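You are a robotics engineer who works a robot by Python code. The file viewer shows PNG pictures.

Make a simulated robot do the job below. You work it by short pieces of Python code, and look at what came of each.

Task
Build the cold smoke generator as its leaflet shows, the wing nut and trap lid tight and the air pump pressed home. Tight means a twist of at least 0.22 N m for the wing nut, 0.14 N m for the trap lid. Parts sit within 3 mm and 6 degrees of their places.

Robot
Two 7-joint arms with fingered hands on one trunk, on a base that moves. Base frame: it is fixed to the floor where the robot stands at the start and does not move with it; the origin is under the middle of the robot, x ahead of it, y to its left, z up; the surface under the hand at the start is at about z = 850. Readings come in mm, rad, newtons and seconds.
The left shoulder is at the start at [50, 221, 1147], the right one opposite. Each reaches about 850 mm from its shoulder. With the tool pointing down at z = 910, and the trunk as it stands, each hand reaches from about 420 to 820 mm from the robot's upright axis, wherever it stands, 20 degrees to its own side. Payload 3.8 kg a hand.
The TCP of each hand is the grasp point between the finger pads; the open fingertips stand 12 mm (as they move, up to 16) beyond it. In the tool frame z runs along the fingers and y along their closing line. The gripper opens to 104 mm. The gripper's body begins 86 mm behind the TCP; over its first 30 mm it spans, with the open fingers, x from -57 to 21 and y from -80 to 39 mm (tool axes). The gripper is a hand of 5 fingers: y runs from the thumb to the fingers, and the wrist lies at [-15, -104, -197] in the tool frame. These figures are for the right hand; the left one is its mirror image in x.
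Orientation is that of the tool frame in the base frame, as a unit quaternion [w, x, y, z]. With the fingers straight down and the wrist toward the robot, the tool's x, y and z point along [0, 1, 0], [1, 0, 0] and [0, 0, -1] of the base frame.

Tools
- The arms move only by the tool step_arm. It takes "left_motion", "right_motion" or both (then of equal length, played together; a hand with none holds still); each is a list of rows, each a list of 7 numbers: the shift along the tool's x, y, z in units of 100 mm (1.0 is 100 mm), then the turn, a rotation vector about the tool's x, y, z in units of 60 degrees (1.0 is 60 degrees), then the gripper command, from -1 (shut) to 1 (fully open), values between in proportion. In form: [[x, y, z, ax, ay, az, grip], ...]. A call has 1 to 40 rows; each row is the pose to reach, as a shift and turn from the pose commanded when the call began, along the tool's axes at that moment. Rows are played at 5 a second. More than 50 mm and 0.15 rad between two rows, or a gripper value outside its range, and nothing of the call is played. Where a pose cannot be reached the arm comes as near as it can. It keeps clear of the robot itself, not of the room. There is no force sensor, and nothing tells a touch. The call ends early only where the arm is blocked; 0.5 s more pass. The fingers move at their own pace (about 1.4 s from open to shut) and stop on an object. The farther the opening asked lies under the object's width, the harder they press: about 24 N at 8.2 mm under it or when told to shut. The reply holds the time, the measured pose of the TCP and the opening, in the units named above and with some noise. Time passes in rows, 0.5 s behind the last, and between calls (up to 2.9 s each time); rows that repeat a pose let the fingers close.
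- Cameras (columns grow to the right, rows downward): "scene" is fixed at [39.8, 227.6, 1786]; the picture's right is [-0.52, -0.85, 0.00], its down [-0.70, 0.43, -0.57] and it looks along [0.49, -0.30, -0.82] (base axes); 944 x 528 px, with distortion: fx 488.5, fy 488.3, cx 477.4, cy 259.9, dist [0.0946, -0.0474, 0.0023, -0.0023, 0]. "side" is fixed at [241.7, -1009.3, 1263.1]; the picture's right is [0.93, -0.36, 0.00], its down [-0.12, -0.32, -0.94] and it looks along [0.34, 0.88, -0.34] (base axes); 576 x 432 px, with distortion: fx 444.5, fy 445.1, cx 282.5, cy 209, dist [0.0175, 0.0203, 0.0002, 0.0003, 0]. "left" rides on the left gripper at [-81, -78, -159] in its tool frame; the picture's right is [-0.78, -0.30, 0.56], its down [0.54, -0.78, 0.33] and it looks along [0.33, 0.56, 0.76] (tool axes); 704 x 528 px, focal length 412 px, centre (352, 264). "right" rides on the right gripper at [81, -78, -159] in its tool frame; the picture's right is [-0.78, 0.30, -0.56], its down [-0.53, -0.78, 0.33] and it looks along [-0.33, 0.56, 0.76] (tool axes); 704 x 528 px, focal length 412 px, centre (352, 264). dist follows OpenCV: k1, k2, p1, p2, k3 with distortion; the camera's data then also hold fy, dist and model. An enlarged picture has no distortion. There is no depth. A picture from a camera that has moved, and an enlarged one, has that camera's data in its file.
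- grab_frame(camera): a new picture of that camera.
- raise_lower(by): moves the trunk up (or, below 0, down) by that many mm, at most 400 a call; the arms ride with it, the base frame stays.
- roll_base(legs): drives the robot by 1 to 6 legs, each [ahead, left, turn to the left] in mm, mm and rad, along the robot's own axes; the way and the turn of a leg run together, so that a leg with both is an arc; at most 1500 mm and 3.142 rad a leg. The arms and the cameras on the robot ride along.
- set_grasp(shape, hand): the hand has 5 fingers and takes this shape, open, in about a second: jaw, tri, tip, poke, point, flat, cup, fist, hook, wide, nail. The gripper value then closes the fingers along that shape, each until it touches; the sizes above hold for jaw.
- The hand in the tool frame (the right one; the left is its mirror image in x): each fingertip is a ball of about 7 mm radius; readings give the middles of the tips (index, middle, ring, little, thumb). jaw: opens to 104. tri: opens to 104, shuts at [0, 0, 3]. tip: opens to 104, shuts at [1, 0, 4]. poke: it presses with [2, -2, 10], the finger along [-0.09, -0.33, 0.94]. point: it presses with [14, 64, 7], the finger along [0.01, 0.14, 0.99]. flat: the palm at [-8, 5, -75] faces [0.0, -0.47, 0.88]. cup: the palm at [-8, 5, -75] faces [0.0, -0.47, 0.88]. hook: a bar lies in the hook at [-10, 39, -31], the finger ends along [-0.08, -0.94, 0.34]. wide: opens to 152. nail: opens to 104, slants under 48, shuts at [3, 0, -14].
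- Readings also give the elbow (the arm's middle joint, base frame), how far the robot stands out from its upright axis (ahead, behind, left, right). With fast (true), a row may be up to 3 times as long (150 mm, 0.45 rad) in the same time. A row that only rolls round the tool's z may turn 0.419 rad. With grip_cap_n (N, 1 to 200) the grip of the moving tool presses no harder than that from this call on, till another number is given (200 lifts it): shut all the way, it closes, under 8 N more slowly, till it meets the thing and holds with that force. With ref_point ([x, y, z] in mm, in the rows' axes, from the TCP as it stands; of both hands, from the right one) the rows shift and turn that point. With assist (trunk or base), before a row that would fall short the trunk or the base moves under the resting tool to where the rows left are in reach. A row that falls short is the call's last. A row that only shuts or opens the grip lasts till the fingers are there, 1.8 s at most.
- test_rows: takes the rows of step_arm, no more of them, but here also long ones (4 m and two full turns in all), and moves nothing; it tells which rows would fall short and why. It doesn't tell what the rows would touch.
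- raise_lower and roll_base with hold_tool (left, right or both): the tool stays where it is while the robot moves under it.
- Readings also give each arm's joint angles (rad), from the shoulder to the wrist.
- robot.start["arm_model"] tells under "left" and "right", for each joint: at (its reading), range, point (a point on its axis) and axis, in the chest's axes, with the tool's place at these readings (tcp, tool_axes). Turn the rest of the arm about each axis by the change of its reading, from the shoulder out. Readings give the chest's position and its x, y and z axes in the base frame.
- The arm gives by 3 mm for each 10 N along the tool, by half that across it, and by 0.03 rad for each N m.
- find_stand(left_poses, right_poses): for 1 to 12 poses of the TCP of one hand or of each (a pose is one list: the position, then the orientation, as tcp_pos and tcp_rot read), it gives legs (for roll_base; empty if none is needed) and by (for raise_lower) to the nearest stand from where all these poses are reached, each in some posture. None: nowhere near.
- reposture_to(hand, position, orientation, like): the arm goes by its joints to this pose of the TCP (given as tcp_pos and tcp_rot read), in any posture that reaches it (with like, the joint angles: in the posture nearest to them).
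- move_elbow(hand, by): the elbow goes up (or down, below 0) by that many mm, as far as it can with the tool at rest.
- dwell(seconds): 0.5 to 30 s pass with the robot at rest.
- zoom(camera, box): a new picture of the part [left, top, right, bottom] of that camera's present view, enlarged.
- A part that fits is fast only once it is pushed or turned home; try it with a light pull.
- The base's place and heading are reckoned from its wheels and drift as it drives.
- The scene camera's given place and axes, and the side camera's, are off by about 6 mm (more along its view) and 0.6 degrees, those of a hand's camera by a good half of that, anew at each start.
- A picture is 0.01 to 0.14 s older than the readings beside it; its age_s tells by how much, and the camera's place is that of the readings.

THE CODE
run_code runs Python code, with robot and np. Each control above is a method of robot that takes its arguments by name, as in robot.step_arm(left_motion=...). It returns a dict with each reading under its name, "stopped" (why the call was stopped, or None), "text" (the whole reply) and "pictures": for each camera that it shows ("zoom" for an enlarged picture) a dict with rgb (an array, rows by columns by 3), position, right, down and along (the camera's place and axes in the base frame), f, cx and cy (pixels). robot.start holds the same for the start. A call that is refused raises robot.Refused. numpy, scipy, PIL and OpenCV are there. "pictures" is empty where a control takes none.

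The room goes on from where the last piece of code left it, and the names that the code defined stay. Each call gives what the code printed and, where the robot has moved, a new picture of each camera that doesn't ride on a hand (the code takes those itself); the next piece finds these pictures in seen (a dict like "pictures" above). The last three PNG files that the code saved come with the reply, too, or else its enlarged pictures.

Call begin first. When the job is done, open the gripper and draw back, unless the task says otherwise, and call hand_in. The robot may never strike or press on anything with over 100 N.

Request:
begin()

```text
The code runs in /workdir/runs/start0.
clock: 0.0
left_tcp_pos: [594.3, 43.3, 1180.1]
left_tcp_rot: [0.0, 0.707, 0.708, 0.0]
left_gripper_width: 103.7
left_shape: jaw
left_fingertips: [[-5.5, 58.0, 3.0], [11.2, 58.7, 4.8], [28.2, 60.5, 0.3], [43.8, 56.3, -18.0], [0.6, -59.2, 2.5]]
left_joint angles: [1.58, 0.058, -0.578, 1.342, 0.48, -1.983, 0.6]
left_elbow: [344.1, 222.6, 1131.9]
right_tcp_pos: [384.6, -289.5, 1077.1]
right_tcp_rot: [0.001, 0.707, 0.707, 0.0]
right_gripper_width: 103.7
right_shape: jaw
right_fingertips: [[6.3, 57.5, 2.6], [-11.3, 58.5, 4.1], [-27.9, 58.5, -0.2], [-43.4, 57.2, -19.2], [-0.4, -58.9, 2.4]]
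right_joint angles: [0.771, 1.979, -0.237, 2.424, 1.669, -1.103, 0.784]
right_elbow: [10.1, -495.2, 1253.0]
trunk travel left (down, up): [-225.0, 231.0]
robot x, y, heading: [1.4, 0.9, -0.002]
stands out: [671.0, 316.0, 300.0, 571.0]
chest position: [11.4, 2.2, 1152.8]
chest axes: [[0.99, 0.0, -0.1411], [0.0, 1.0, 0.0001], [0.1411, -0.0001, 0.99]]
at 0 s; pictures: scene, side
```

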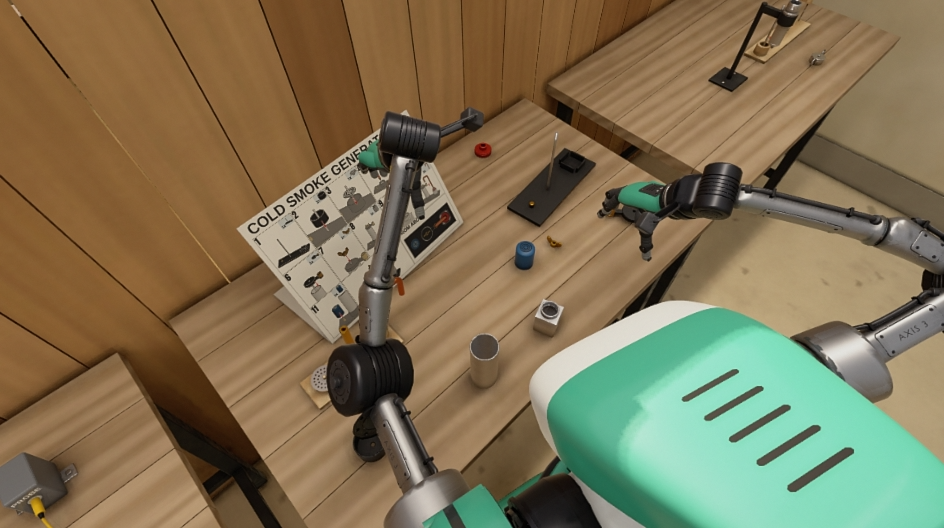

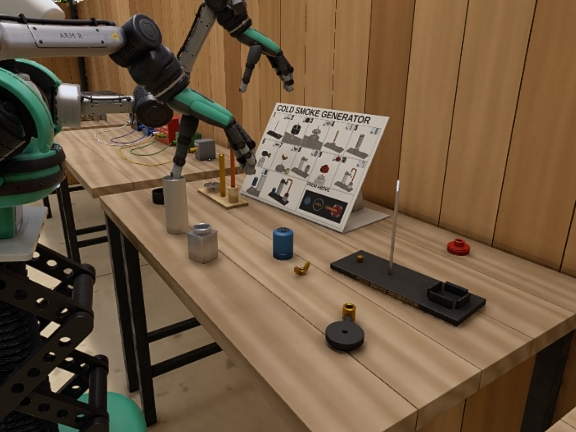

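```python
from PIL import Image
import json
def save(p,name):
    Image.fromarray(p['rgb']).save(name)
print(robot.start.keys())
print(robot.start['arm_model'])
r=robot.zoom(camera='side',box=[235,95,400,235]); save(r['pictures']['zoom'],'z1.png')
r=robot.grab_frame(camera='left'); save(r['pictures']['left'],'l.png')
print({k:v for k,v in r['pictures']['left'].items() if k!='rgb'})
r=robot.grab_frame(camera='right'); save(r['pictures']['right'],'r.png')
print(r['text'])
```

```text
dict_keys(['stopped', 'text', 'clock', 'left_tcp_pos', 'left_tcp_rot', 'left_gripper_width', 'left_shape', 'left_fingertips', 'left_joint angles', 'left_elbow', 'right_tcp_pos', 'right_tcp_rot', 'right_gripper_width', 'right_shape', 'right_fingertips', 'right_joint angles', 'right_elbow', 'trunk travel left (down, up)', 'robot x, y, heading', 'stands out', 'chest position', 'chest axes', 'pictures', 'arm_model'])
{'left': {'at': [1.57935, 0.05812, -0.57753, 1.34233, 0.47944, -1.98322, 0.60004], 'range': [[-1.15192, 2.96706], [-0.40143, 2.56563], [-2.56563, 2.56563], [0.03491, 2.51327], [-2.86234, 2.86234], [-2.00713, 2.00713], [-3.00197, 3.00197]], 'point': [[39.7, 152.2, 0.2], [39.7, 221.2, 0.2], [127.2, 226.3, 1.0], [331.9, 222.0, 27.6], [386.7, 173.0, 108.1], [442.4, 57.6, 290.6], [481.4, 57.6, 251.8]], 'axis': [[0.0, -1.0, 0.0001], [-0.0088, 0.0001, 1.0], [-0.9983, -0.0581, -0.0088], [0.0535, -0.8365, -0.5454], [-0.2497, 0.5176, -0.8183], [-0.3985, -0.8252, -0.4003], [-0.7084, -0.0003, 0.7058]], 'slides': [False, False, False, False, False, False, False], 'tcp': [573.6, 42.7, 110.1], 'tool_axes': [[0.0, 1.0, 0.0004], [0.99, 0.0, 0.141], [0.141, 0.0004, -0.99]]}, 'right': {'at': [0.77213, 1.97938, -0.23754, 2.42391, 1.66923, -1.10305, 0.7833], 'range': [[-1.15192, 2.96706], [-0.40143, 2.56563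], [-2.56563, 2.56563], [0.03491, 2.51327], [-2.86234, 2.86234], [-2.00713, 2.00713], [-3.00197, 3.00197]], 'point': [[39.7, -152.0, 0.2], [39.7, -221.0, 0.2], [15.4, -301.4, 25.2], [-16.2, -491.7, 98.9], [77.6, -445.6, 129.7], [248.4, -305.1, 158.7], [287.4, -305.1, 119.9]], 'axis': [[0.0, -1.0, 0.0001], [-0.7163, -0.0001, -0.6978], [-0.2773, -0.9176, 0.2847], [-0.4538, 0.3863, 0.803], [0.7659, 0.6297, 0.1299], [0.4979, -0.7086, 0.4999], [0.7084, -0.0001, -0.7058]], 'slides': [False, False, False, False, False, False, False], 'tcp': [379.6, -290.2, -21.9], 'tool_axes': [[0.0001, 1.0, -0.0001], [0.99, -0.0001, 0.141], [0.141, -0.0001, -0.99]]}}
{'position': array([ 517.4,  -38.5, 1338.8]), 'right': array([-0.2972, -0.7758, -0.5566]), 'down': array([-0.7772,  0.5352, -0.3309]), 'along': array([ 0.5546,  0.3343, -0.762 ]), 'f': 411.9, 'cx': 352.0, 'cy': 264.0, 'age_s': 0.031}
taken
at 0 s; pictures: z1.png, l.png, r.png
```

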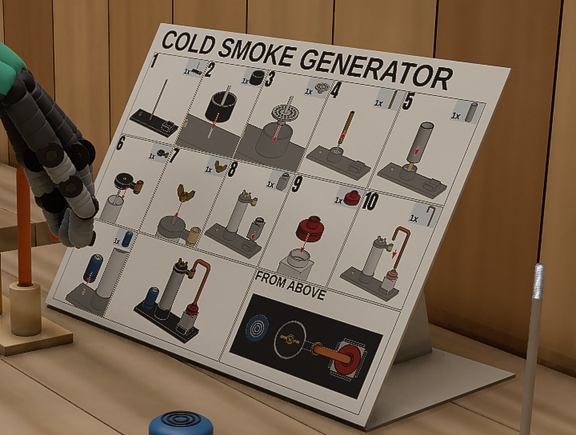

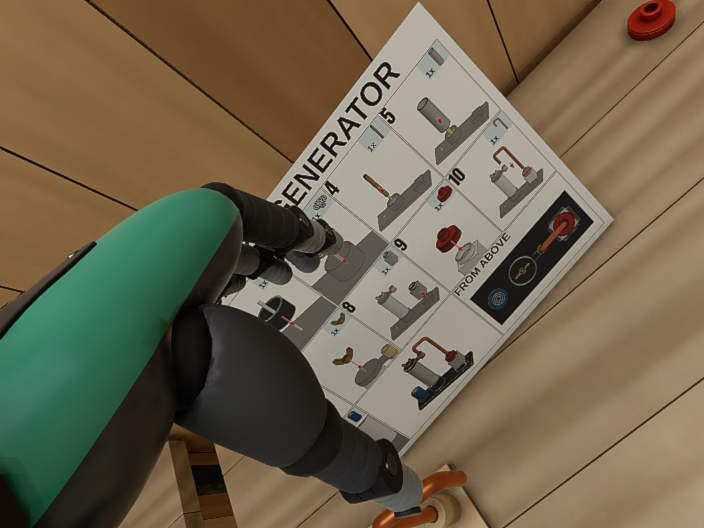

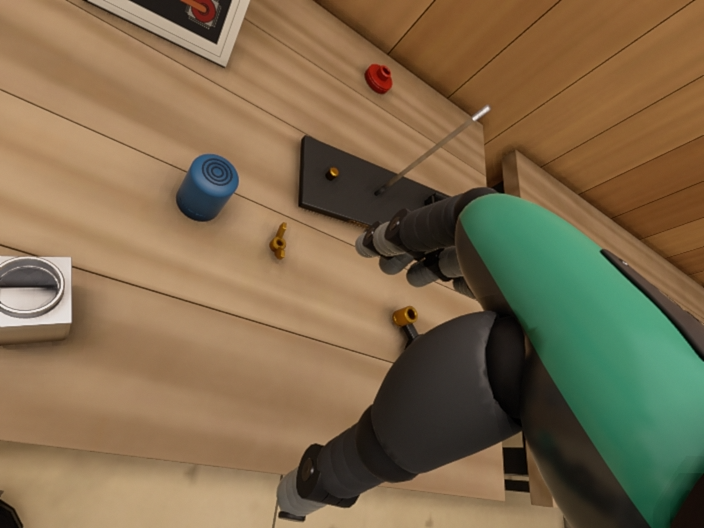

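```python
r=robot.zoom(camera='side',box=[265,105,335,165]); save(r['pictures']['zoom'],'z1.png')
r=robot.zoom(camera='side',box=[315,115,390,185]); save(r['pictures']['zoom'],'z2.png')
r=robot.zoom(camera='side',box=[242,140,332,215]); save(r['pictures']['zoom'],'z3.png')
print(r['text'])
```

```text
5.81 times; it has an f, cx and cy of its own
at 0 s; pictures: z1.png, z2.png, z3.png
```

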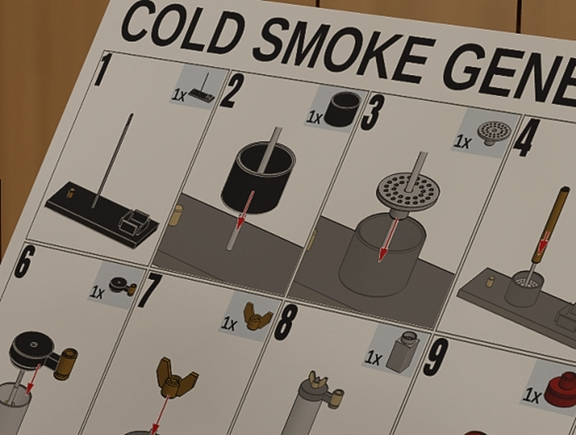

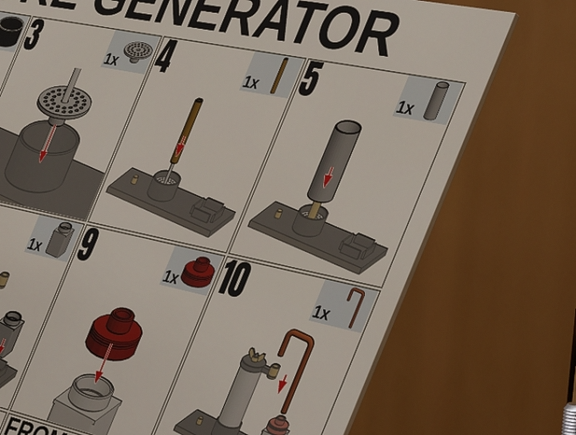

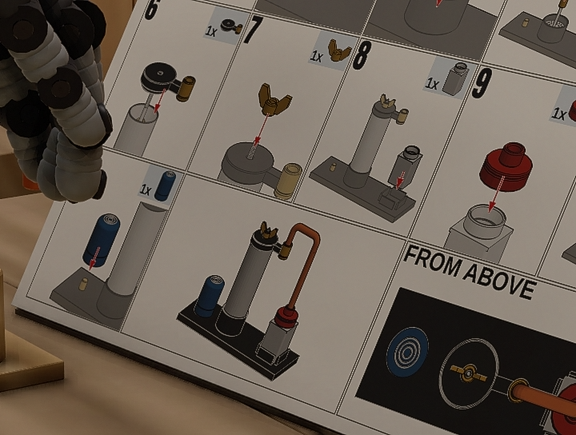

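```python
r=robot.zoom(camera='left',box=[390,160,620,340]); save(r['pictures']['zoom'],'z1.png')
r=robot.zoom(camera='left',box=[320,240,500,420]); save(r['pictures']['zoom'],'z2.png')
r=robot.zoom(camera='left',box=[340,30,560,240]); save(r['pictures']['zoom'],'z3.png')
print(r['text'])
```

```text
2.51 times; it has an f, cx and cy of its own
at 0 s; pictures: z1.png, z2.png, z3.png
```

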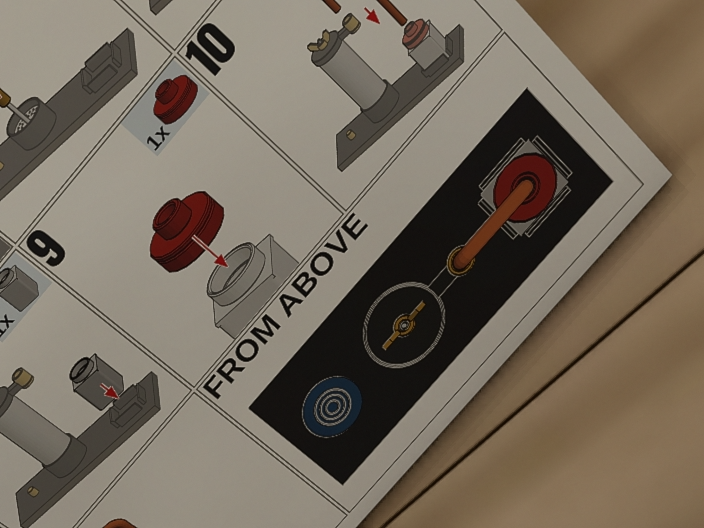

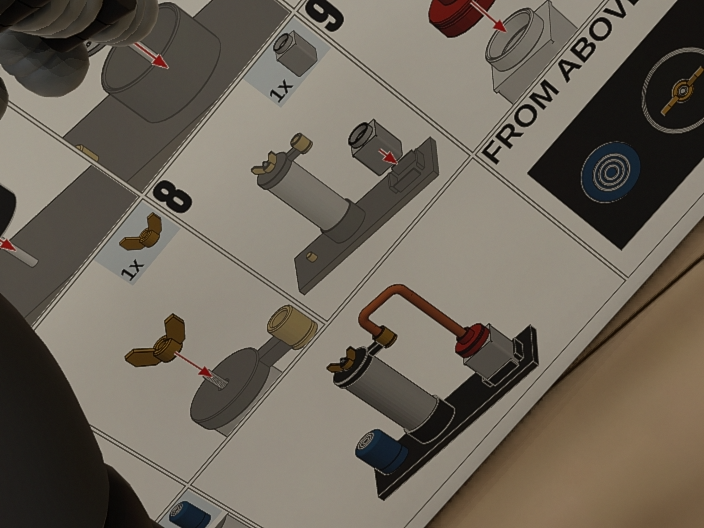

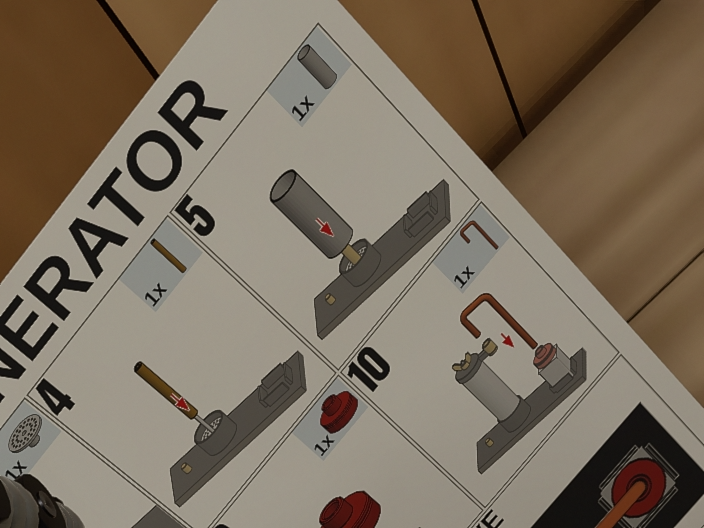

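```python
r=robot.zoom(camera='scene',box=[280,260,470,470]); save(r['pictures']['zoom'],'z1.png')
r=robot.zoom(camera='scene',box=[460,120,660,260]); save(r['pictures']['zoom'],'z2.png')
r=robot.zoom(camera='side',box=[140,140,270,270]); save(r['pictures']['zoom'],'z3.png')
print(r['text'])
print({k:v for k,v in robot.start['pictures']['scene'].items() if k!='rgb'})
print({k:v for k,v in r['pictures']['zoom'].items() if k!='rgb'})
```

```text
3.35 times; it has an f, cx and cy of its own
{'position': array([  39.8,  227.6, 1786. ]), 'right': array([-0.5193, -0.8546,  0.    ]), 'down': array([-0.702 ,  0.4266, -0.5702]), 'along': array([ 0.4873, -0.2961, -0.8215]), 'f': 488.5, 'cx': 477.4, 'cy': 259.9, 'fy': 488.3, 'dist': array([ 0.0946, -0.0474,  0.0023, -0.0023,  0.    ]), 'model': 'radial', 'age_s': 0.109}
{'position': array([  241.7, -1009.3,  1263.1]), 'right': array([ 0.9342, -0.3567,  0.    ]), 'down': array([-0.1207, -0.3161, -0.941 ]), 'along': array([ 0.3356,  0.8792, -0.3383]), 'f': 1490.6, 'cx': 547.4, 'cy': 230.9, 'age_s': 0.056}
at 0 s; pictures: z1.png, z2.png, z3.png
```

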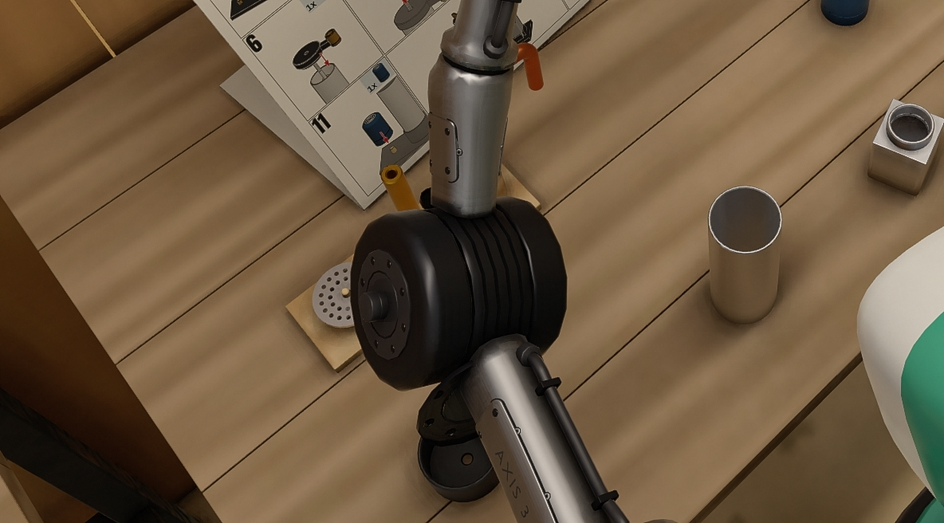

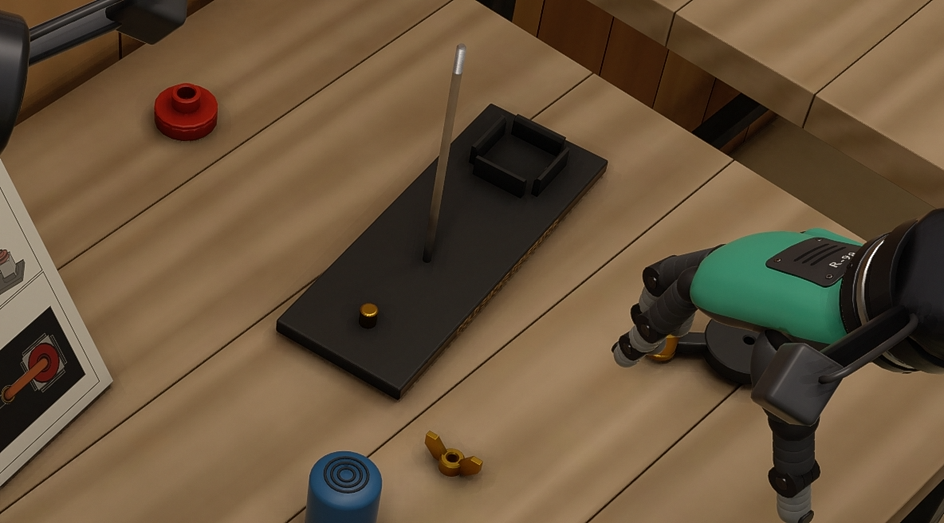

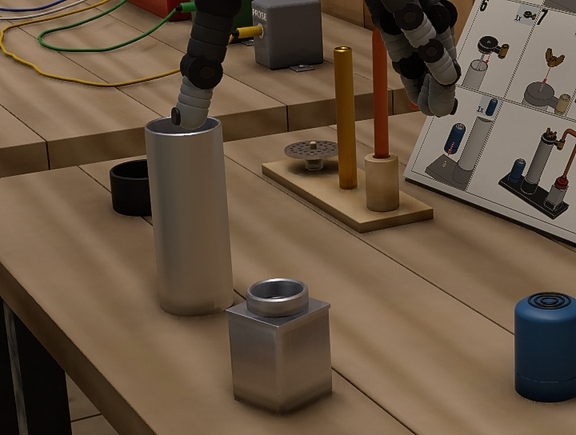

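```python
import cv2
from scipy.spatial.transform import Rotation as Rot, Slerp
from PIL import ImageDraw
np.set_printoptions(precision=2,suppress=True,linewidth=160)
def Kof(p):
    return np.array([[p['f'],0,p['cx']],[0,p.get('fy',p['f']),p['cy']],[0,0,1.]])
def Rc(p):
    M=np.array([p['right'],p['down'],p['along']],float).T
    U,S,Vt=np.linalg.svd(M); return U@Vt
def ray(p,u,v):
    d=p.get('dist',None)
    if d is not None:
        xy=cv2.undistortPoints(np.array([[[u,v]]],float),Kof(p),np.array(d,float))[0,0]
    else:
        xy=[(u-p['cx'])/p['f'],(v-p['cy'])/p['f']]
    r=Rc(p)@np.array([xy[0],xy[1],1.]); return np.array(p['position'],float),r/np.linalg.norm(r)
def proj(p,X):
    X=np.atleast_2d(np.array(X,float))
    c=(X-np.array(p['position']))@Rc(p)
    d=p.get('dist',None)
    if d is not None:
        uv,_=cv2.projectPoints(c.reshape(-1,1,3),np.zeros(3),np.zeros(3),Kof(p),np.array(d,float)); uv=uv.reshape(-1,2)
    else:
        uv=np.c_[p['f']*c[:,0]/c[:,2]+p['cx'],p['f']*c[:,1]/c[:,2]+p['cy']]
    return uv if len(uv)>1 else uv[0]
def onz(p,u,v,z):
    o,r=ray(p,u,v); return o+r*(z-o[2])/r[2]
def tri(*obs):
    A=np.zeros((3,3));b=np.zeros(3);rs=[]
    for p,u,v in obs:
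        o,r=ray(p,u,v); M=np.eye(3)-np.outer(r,r);A+=M;b+=M@o;rs.append((o,M))
    X=np.linalg.solve(A,b)
    return X,np.array([np.linalg.norm(M@(X-o)) for o,M in rs])
def Z(cam,box,name=None):
    r=robot.zoom(camera=cam,box=[int(round(b)) for b in box]); p=r['pictures']['zoom']
    if name: save(p,name)
    return p
def G(cam,name=None):
    r=robot.grab_frame(camera=cam); p=r['pictures'][cam]
    if name: save(p,name)
    return p
S0=robot.start['pictures']['scene']; D0=robot.start['pictures']['side']
for n,a,b in [('rodtop',(556,133),(398,181)),('rodbase',(549,188),(391,274)),('nipple top',(532,202),(360,257)),('lid top',(483,146),(459,241)),('pump top',(525,247),(283,230)),('nut',(554,243),(301,270)),('jar top',(550,309),(203,226)),('chamber top',(484,346),(174,178)),('brass top',(346,330),(221,154))]:
    print(n,tri((S0,*a),(D0,*b)))
for n,a in [('cup',(369,447)),('grate',(322,380))]:
    print(n,onz(S0,*a,865))
```

```text
rodtop (array([ 695.22, -377.98, 1040.51]), array([6.1, 6.1]))
rodbase (array([ 693.52, -383.27,  860.51]), array([6.86, 6.86]))
nipple top (array([ 669.16, -312.58,  869.1 ]), array([5.12, 5.12]))
lid top (array([ 909.22, -317.59,  866.59]), array([6.96, 6.96]))
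pump top (array([ 545.47, -202.42,  902.66]), array([6.11, 6.11]))
nut (array([ 548.27, -292.72,  852.29]), array([6.54, 6.54]))
jar top (array([ 385.47, -150.61,  914.96]), array([8.07, 8.07]))
chamber top (array([358.56,  22.66, 976.42]), array([4.82, 4.82]))
brass top (array([517.56, 219.77, 978.05]), array([6.03, 6.03]))
cup [339.01 271.98 865.  ]
grate [500.65 298.87 865.  ]
at 0 s; pictures: none, as the robot has not moved
```

```python
ST={k:v for k,v in robot.start.items() if k!='pictures'}
def q2R(q): return Rot.from_quat([q[1],q[2],q[3],q[0]]).as_matrix()
def R2q(R):
    q=Rot.from_matrix(R).as_quat(); return [float(q[3]),float(q[0]),float(q[1]),float(q[2])]
def upd(r):
    for k,v in r.items():
        if k!='pictures': ST[k]=v
    return r
def meas(h): return np.array(ST[h+'_tcp_pos'],float),q2R(ST[h+'_tcp_rot'])
CMD={h:meas(h) for h in ('left','right')}
GR={'left':1.0,'right':1.0}
def sync(h=None):
    for k in ([h] if h else ['left','right']): CMD[k]=meas(k)
RD=np.array([[0,1,0],[1,0,0],[0,0,-1.]]).T
def Rz(d): return Rot.from_euler('z',d,degrees=True).as_matrix()
def Ry(d): return Rot.from_euler('y',d,degrees=True).as_matrix()
def Rx(d): return Rot.from_euler('x',d,degrees=True).as_matrix()
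def ori(yaw=0,ty=0,tx=0):
    # yaw about base z, then tilt about tool y, then about tool x
    return Rz(yaw)@RD@Ry(ty)@Rx(tx)
def w2g(w): return float(np.clip(w/104*2-1,-1,1))
def row(h,p,R,g):
    p0,R0=CMD[h]
    return [*map(float,R0.T@(np.array(p)-p0)/100),*map(float,Rot.from_matrix(R0.T@R).as_rotvec()/(np.pi/3)),float(g)]
def interp(p0,R0,p1,R1,step=40,astep=0.13,n=None):
    rv=Rot.from_matrix(R0.T@R1).as_rotvec()
    if n is None: n=max(1,int(np.ceil(max(np.linalg.norm(p1-p0)/step,np.linalg.norm(rv)/astep)-1e-6)))
    return [(p0+(p1-p0)*t,R0@Rot.from_rotvec(rv*t).as_matrix()) for t in np.arange(1,n+1)/n]
LOG=[]
def play(h,poses,g=None,**kw):
    if g is None: g=GR[h]
    gs=g if hasattr(g,'__len__') else [g]*len(poses)
    for i in range(0,len(poses),40):
        ch=poses[i:i+40]; cg=gs[i:i+40]
        rows=[row(h,p,R,gg) for (p,R),gg in zip(ch,cg)]
        r=upd(robot.step_arm(**{h+'_motion':rows},**kw)); GR[h]=cg[-1]
        LOG.append(r['text'])
        CMD[h]=(np.array(ch[-1][0],float),ch[-1][1])
        if r['stopped']:
            print('STOPPED',r['text']); sync(h); return False
    return True
def err(h):
    p,R=meas(h); p0,R0=CMD[h]
    return p-p0,np.degrees(Rot.from_matrix(R@R0.T).as_rotvec())
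def rep(h):
    e=err(h); print(h,'pos',meas(h)[0],'err',e[0],e[1],'w',ST[h+'_gripper_width'],'t',ST['clock'])
def go(h,p=None,R=None,g=None,step=40,astep=0.13,hold=0,quiet=False,**kw):
    p0,R0=CMD[h]
    p=p0 if p is None else np.array(p,float); R=R0 if R is None else R
    ps=interp(p0,R0,p,R,step,astep)+[(p,R)]*hold
    ok=play(h,ps,g,**kw)
    if not quiet: rep(h)
    return ok
def by(h,d,**kw): return go(h,CMD[h][0]+np.array(d,float),**kw)
def test(h,poses,g=None):
    r=robot.test_rows(**{h+'_motion':[row(h,p,R,GR[h] if g is None else g) for p,R in poses]})
    return r['text']
def stand(l=None,r=None):
    kw={}
    if l: kw['left_poses']=[[*map(float,p),*R2q(R)] for p,R in l]
    if r: kw['right_poses']=[[*map(float,p),*R2q(R)] for p,R in r]
    return robot.find_stand(**kw)['text']
print(test('left',[(np.array([450,330,1180.]),ori(0))]))
print(test('left',[(np.array([450,330,1080.]),ori(0))]))
print(test('right',[(np.array([560,-450,1100.]),ori(0))]))
print(onz(S0,600,368,850),onz(S0,450,462,850),onz(S0,172,320,850),onz(S0,526,98,850),onz(S0,715,215,850))
```

```text
every row is in reach
left fingertips at the last pose, as now bent (base frame): [[509.0, 323.0, 1177.0], [510.0, 340.0, 1176.0], [511.0, 357.0, 1180.0], [508.0, 372.0, 1199.0], [392.0, 330.0, 1178.0]]
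every row is in reach
left fingertips at the last pose, as now bent (base frame): [[509.0, 323.0, 1077.0], [510.0, 340.0, 1076.0], [511.0, 357.0, 1080.0], [508.0, 372.0, 1099.0], [392.0, 330.0, 1078.0]]
every row is in reach
right fingertips at the last pose, as now bent (base frame): [[617.0, -445.0, 1096.0], [618.0, -462.0, 1095.0], [618.0, -479.0, 1099.0], [616.0, -494.0, 1118.0], [500.0, -451.0, 1098.0]]
[ 241.9  -183.16  850.  ] [244.38 160.26 850.  ] [796.01 513.11 850.  ] [1024.59 -541.72  850.  ] [ 407.74 -677.22  850.  ]
at 0 s; pictures: scene, side
```

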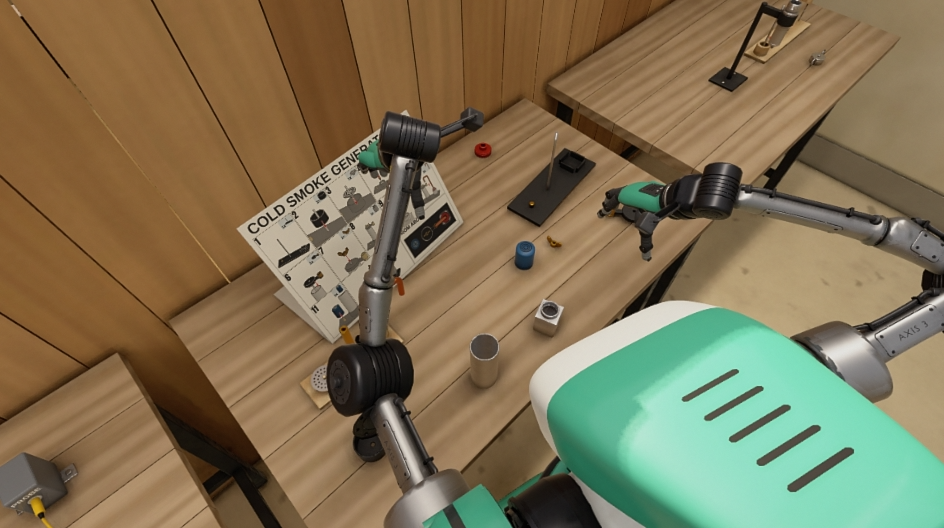

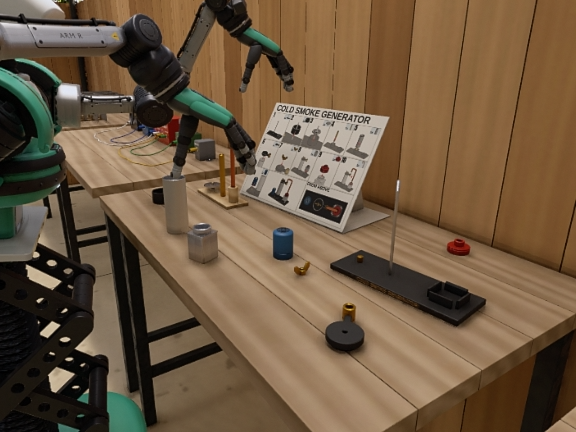

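```python
VIEWS=[]
def V(h,name=None):
    p=G(h,name); p['tcp']=meas(h); p['hand']=h; p['base']=list(ST['robot x, y, heading']); VIEWS.append(p); return p
V('left');V('right')
go('left',[450,380,1150],ori(0),hold=1)
p=V('left','l.png')
print(LOG[-1])
```

```text
left pos [ 450.3  379.  1150.7] err [ 0.3 -1.   0.7] [0.   0.   0.08] w 103.7 t 2.8
clock: 2.8
left_tcp_pos: [450.3, 379.0, 1150.7]
left_tcp_rot: [0.0, 0.707, 0.708, 0.0]
left_gripper_width: 103.7
left_shape: jaw
left_fingertips: [[-5.5, 58.0, 3.0], [11.2, 58.7, 4.8], [28.2, 60.5, 0.3], [43.8, 56.3, -18.0], [0.6, -59.2, 2.5]]
left_joint angles: [1.347, 1.45, -0.555, 1.955, 1.48, -1.616, 0.445]
left_elbow: [109.6, 510.2, 1153.2]
right_tcp_pos: [385.1, -289.5, 1076.9]
right_tcp_rot: [0.001, 0.707, 0.707, 0.0]
right_gripper_width: 103.7
right_shape: jaw
right_fingertips: [[6.3, 57.5, 2.6], [-11.3, 58.5, 4.1], [-27.9, 58.5, -0.2], [-43.4, 57.2, -19.2], [-0.4, -58.9, 2.4]]
right_joint angles: [0.771, 1.979, -0.234, 2.423, 1.67, -1.105, 0.784]
right_elbow: [10.1, -495.2, 1253.0]
left joints allow a turn about the tool's z of: [1.571, -0.698]
trunk travel left (down, up): [-225.0, 231.0]
robot x, y, heading: [1.4, 0.9, -0.002]
stands out: [527.0, 316.0, 576.0, 571.0]
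chest position: [11.9, 2.0, 1152.4]
chest axes: [[0.9899, 0.0, -0.1418], [0.0, 1.0, 0.0002], [0.1418, -0.0002, 0.9899]]
at 3 s; pictures: scene, side, l.png
```

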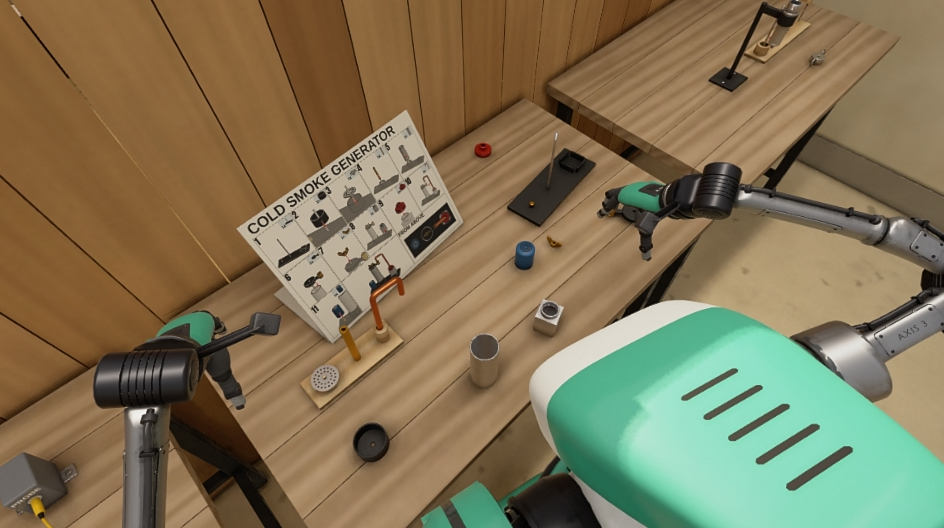

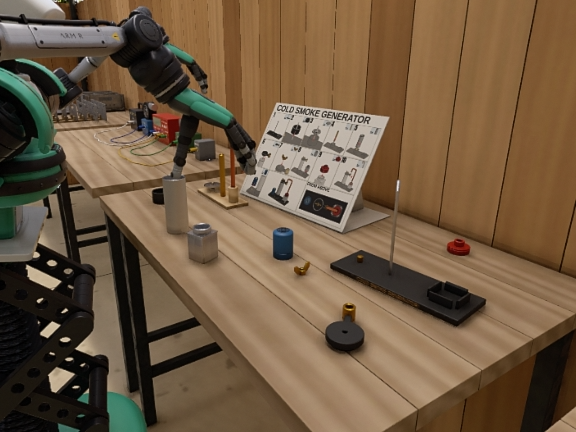

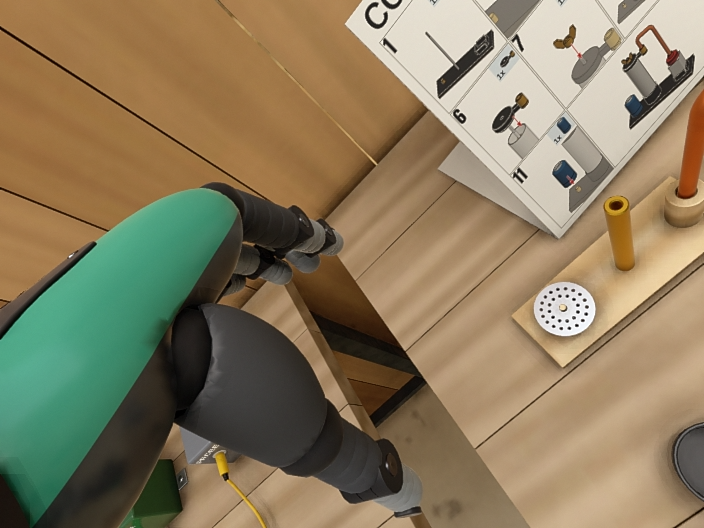

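```python
LC=[tri((S0,*a),(D0,*b))[0] for a,b in [((237,228),(276,102)),((406,110),(389,117)),((464,222),(342,233)),((332,343),(241,192))]]
LC=np.array(LC);print(LC)
CAL=[]
def zbox(p,pts,pad=5):
    uv=proj(p,pts); H,W=p['rgb'].shape[:2]
    return [max(0,uv[:,0].min()-pad),max(0,uv[:,1].min()-pad),min(W,uv[:,0].max()+pad),min(H,uv[:,1].max()+pad)]
def tag(p,cam):
    p['cam']=cam
    if cam in('left','right'): p['tcp']=meas(cam)
    return p
def calview(h):
    p=tag(G(h),h); z=tag(Z(h,zbox(p,LC)),h); CAL.append(z); return p,z
def mont(ps,name,cols=3,w=470):
    ims=[Image.fromarray(p['rgb'] if isinstance(p,dict) else np.array(p)) for p in ps]
    ims=[i.resize((w,int(i.height*w/i.width)),Image.LANCZOS) for i in ims]
    h=max(i.height for i in ims); rows=-(-len(ims)//cols)
    M=Image.new('RGB',(w*cols,h*rows))
    for k,i in enumerate(ims): M.paste(i,((k%cols)*w,(k//cols)*h))
    M.save(name)
CAL.append(tag(Z('scene',zbox(S0,LC)),'scene'))
CAL.append(tag(Z('side',zbox(D0,LC)),'side'))
L=[([480,300,1170],ori(0,0,15)),([480,300,1170],ori(-25,0,25)),([500,200,1180],ori(20,0,10)),([480,130,1180],ori(50,0,15)),([500,200,1180],ori(10,25,15)),([520,250,1180],ori(10,-25,10)),([450,380,1150],ori(0,0,35))]
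print(test('left',[(np.array(p,float),R) for p,R in L]))
```

```text
[[ 719.39  303.04 1107.94]
 [ 861.35  -92.7  1105.84]
 [ 718.99 -144.24  846.63]
 [ 581.79  254.38  846.76]]
every row is in reach
left fingertips at the last pose, as now bent (base frame): [[497.0, 373.0, 1115.0], [497.0, 390.0, 1113.0], [500.0, 407.0, 1116.0], [508.0, 422.0, 1133.0], [401.0, 380.0, 1183.0]]
at 3 s; pictures: scene, side, 023_zoom.png, 024_zoom.png
```

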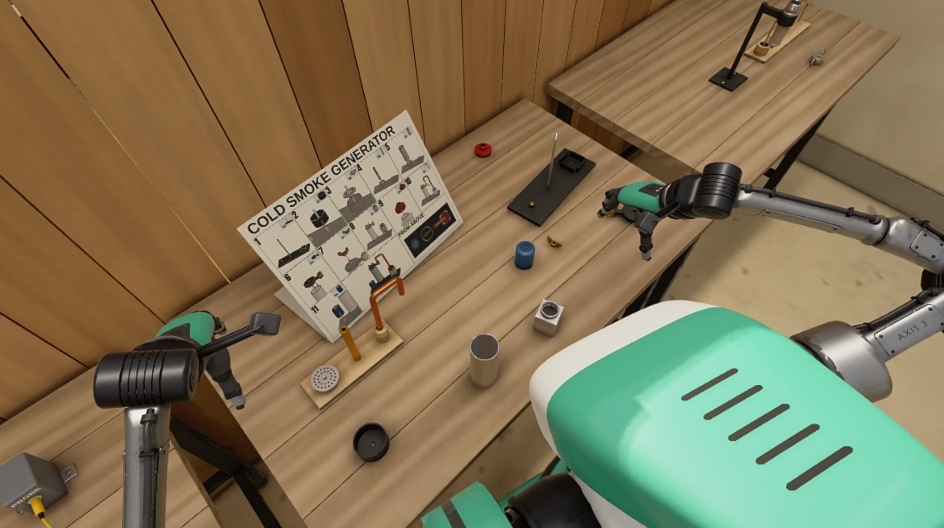

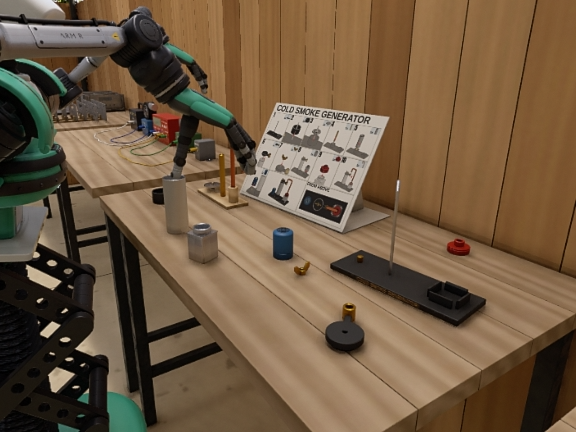

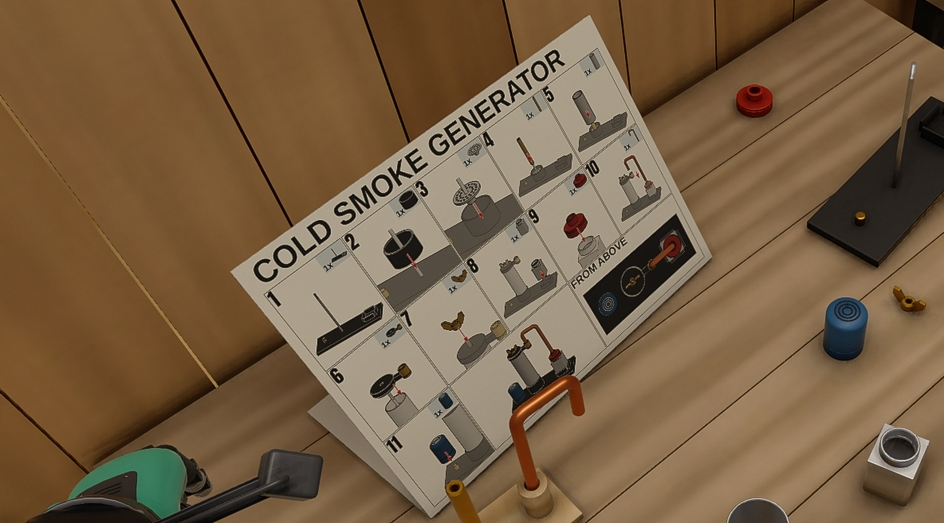

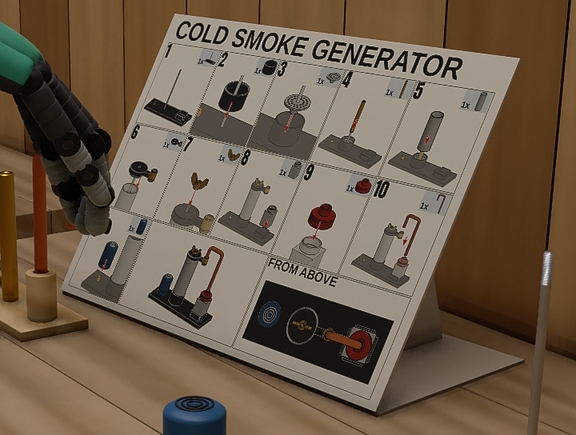

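```python
L=[([500,320,1170],ori(0,0,-15)),([520,300,1180],ori(-25,0,-25)),([520,200,1190],ori(20,0,-10)),([500,130,1190],ori(50,0,-15)),([520,200,1190],ori(10,25,-15)),([540,280,1190],ori(10,-25,-10)),([560,300,1190],ori(0,0,10))]
print(test('left',[(np.array(p,float),R) for p,R in L]))
ps=[]
for p,R in L:
    if not go('left',p,R,hold=2): break
    ps.append(calview('left')[1])
mont(ps,'m.png')
```

```text
every row is in reach
left fingertips at the last pose, as now bent (base frame): [[617.0, 293.0, 1177.0], [618.0, 310.0, 1176.0], [620.0, 327.0, 1180.0], [620.0, 342.0, 1199.0], [502.0, 299.0, 1199.0]]
left pos [ 501.3  318.3 1169.1] err [ 1.3 -1.7 -0.9] [-0.07  0.14 -0.09] w 103.7 t 4.0
left pos [ 520.6  298.5 1178.6] err [ 0.6 -1.5 -1.4] [ 0.18  0.11 -0.23] w 103.7 t 5.2
left pos [ 519.8  199.9 1190.5] err [-0.2 -0.1  0.5] [ 0.13  0.23 -0.46] w 103.7 t 7.5
left pos [ 500.3  129.3 1189.8] err [ 0.3 -0.7 -0.2] [ 0.14 -0.08 -0.12] w 103.7 t 9.3
left pos [ 520.4  200.1 1190.4] err [0.4 0.1 0.4] [ 0.13 -0.07 -0.38] w 103.7 t 11.4
left pos [ 539.7  279.4 1189.4] err [-0.3 -0.6 -0.6] [ 0.19 -0.15  0.18] w 103.7 t 13.6
left pos [ 560.4  299.6 1190.3] err [ 0.4 -0.4  0.3] [ 0.06 -0.02 -0.25] w 103.7 t 15.3
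at 15 s; pictures: scene, side, m.png
```

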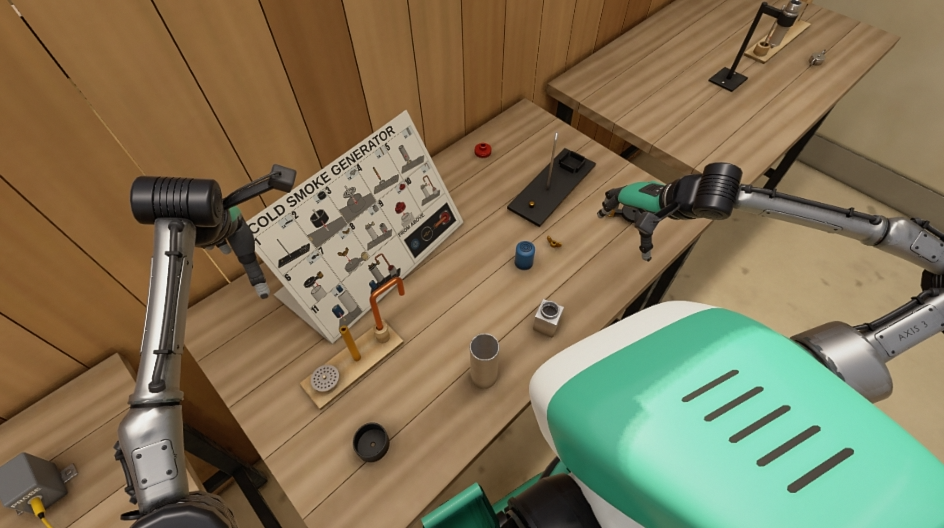

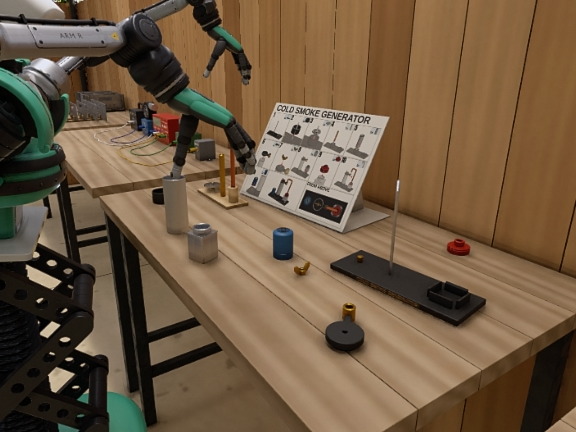

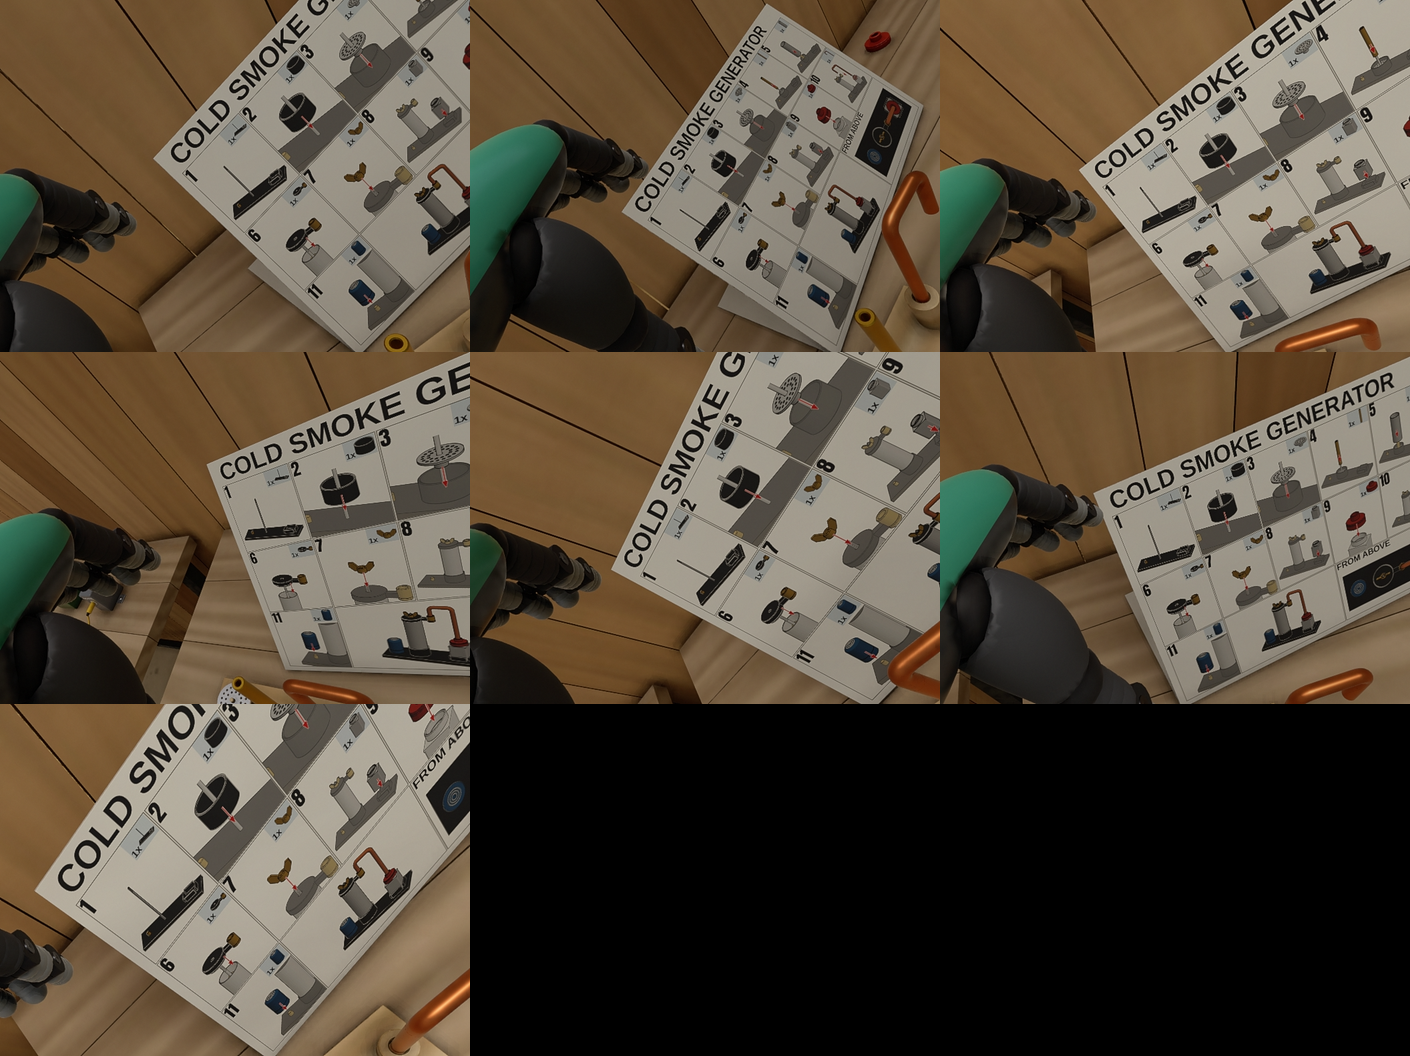

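```python
go('left',[480,380,1170],ori(0))
go('right',[420,-289,1170],ori(0))
L=[([520,-200,1180],ori(0,0,-15)),([560,-200,1180],ori(30,0,-20)),([540,-100,1190],ori(-15,0,-10)),([560,-50,1190],ori(-35,0,-15)),([540,-100,1190],ori(10,-25,-15)),([560,-150,1190],ori(0,25,-10)),([640,-200,1190],ori(20,0,5))]
print(test('right',[(np.array(p,float),R) for p,R in L]))
ps=[]
for p,R in L:
    if not go('right',p,R,hold=2): break
    ps.append(calview('right')[1])
mont(ps,'m.png')
```

```text
left pos [ 479.3  379.  1170.5] err [-0.7 -1.   0.5] [-0.08 -0.08  0.  ] w 103.7 t 16.3
right pos [ 418.8 -289.8 1170.6] err [-1.2 -0.8  0.6] [-0.24  0.08 -0.  ] w 103.8 t 17.4
right hand would fall short: row 4, 5 (row 4: joint 2 at its end (1 is at the shoulder); short by 48.0 mm and 0.314 rad; another posture of the arm reaches the last pose; with assist the robot looks for a place from which the rows are in reach)
right fingertips at the last pose, as now bent (base frame): [[691.0, -176.0, 1182.0], [698.0, -191.0, 1181.0], [704.0, -207.0, 1185.0], [709.0, -221.0, 1204.0], [584.0, -221.0, 1193.0]]
right pos [ 519.2 -202.1 1180.1] err [-0.8 -2.1  0.1] [ 0.09  0.3  -0.07] w 103.8 t 18.9
right pos [ 559.1 -201.  1181.1] err [-0.9 -1.   1.1] [ 0.01  0.29 -0.29] w 103.8 t 20.5
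right pos [ 539.8 -101.2 1189.6] err [-0.2 -1.2 -0.4] [ 0.25 -0.1  -0.06] w 103.8 t 23.0
right pos [ 541.9  -94.2 1191.1] err [-18.1 -44.2   1.1] [ 2.04  4.12 17.77] w 103.8 t 23.9
right pos [ 537.1 -150.2 1189.7] err [ -2.9 -50.2  -0.3] [ 2.12  3.7  17.36] w 103.8 t 26.1
right pos [ 571.3 -190.4 1186. ] err [ 11.3 -40.4  -4. ] [ 1.82  4.38 17.39] w 103.8 t 28.2
right pos [ 639.1 -209.7 1180.6] err [-0.9 -9.7 -9.4] [ 8.51  2.73 11.88] w 103.8 t 29.6
at 30 s; pictures: scene, side, m.png
```

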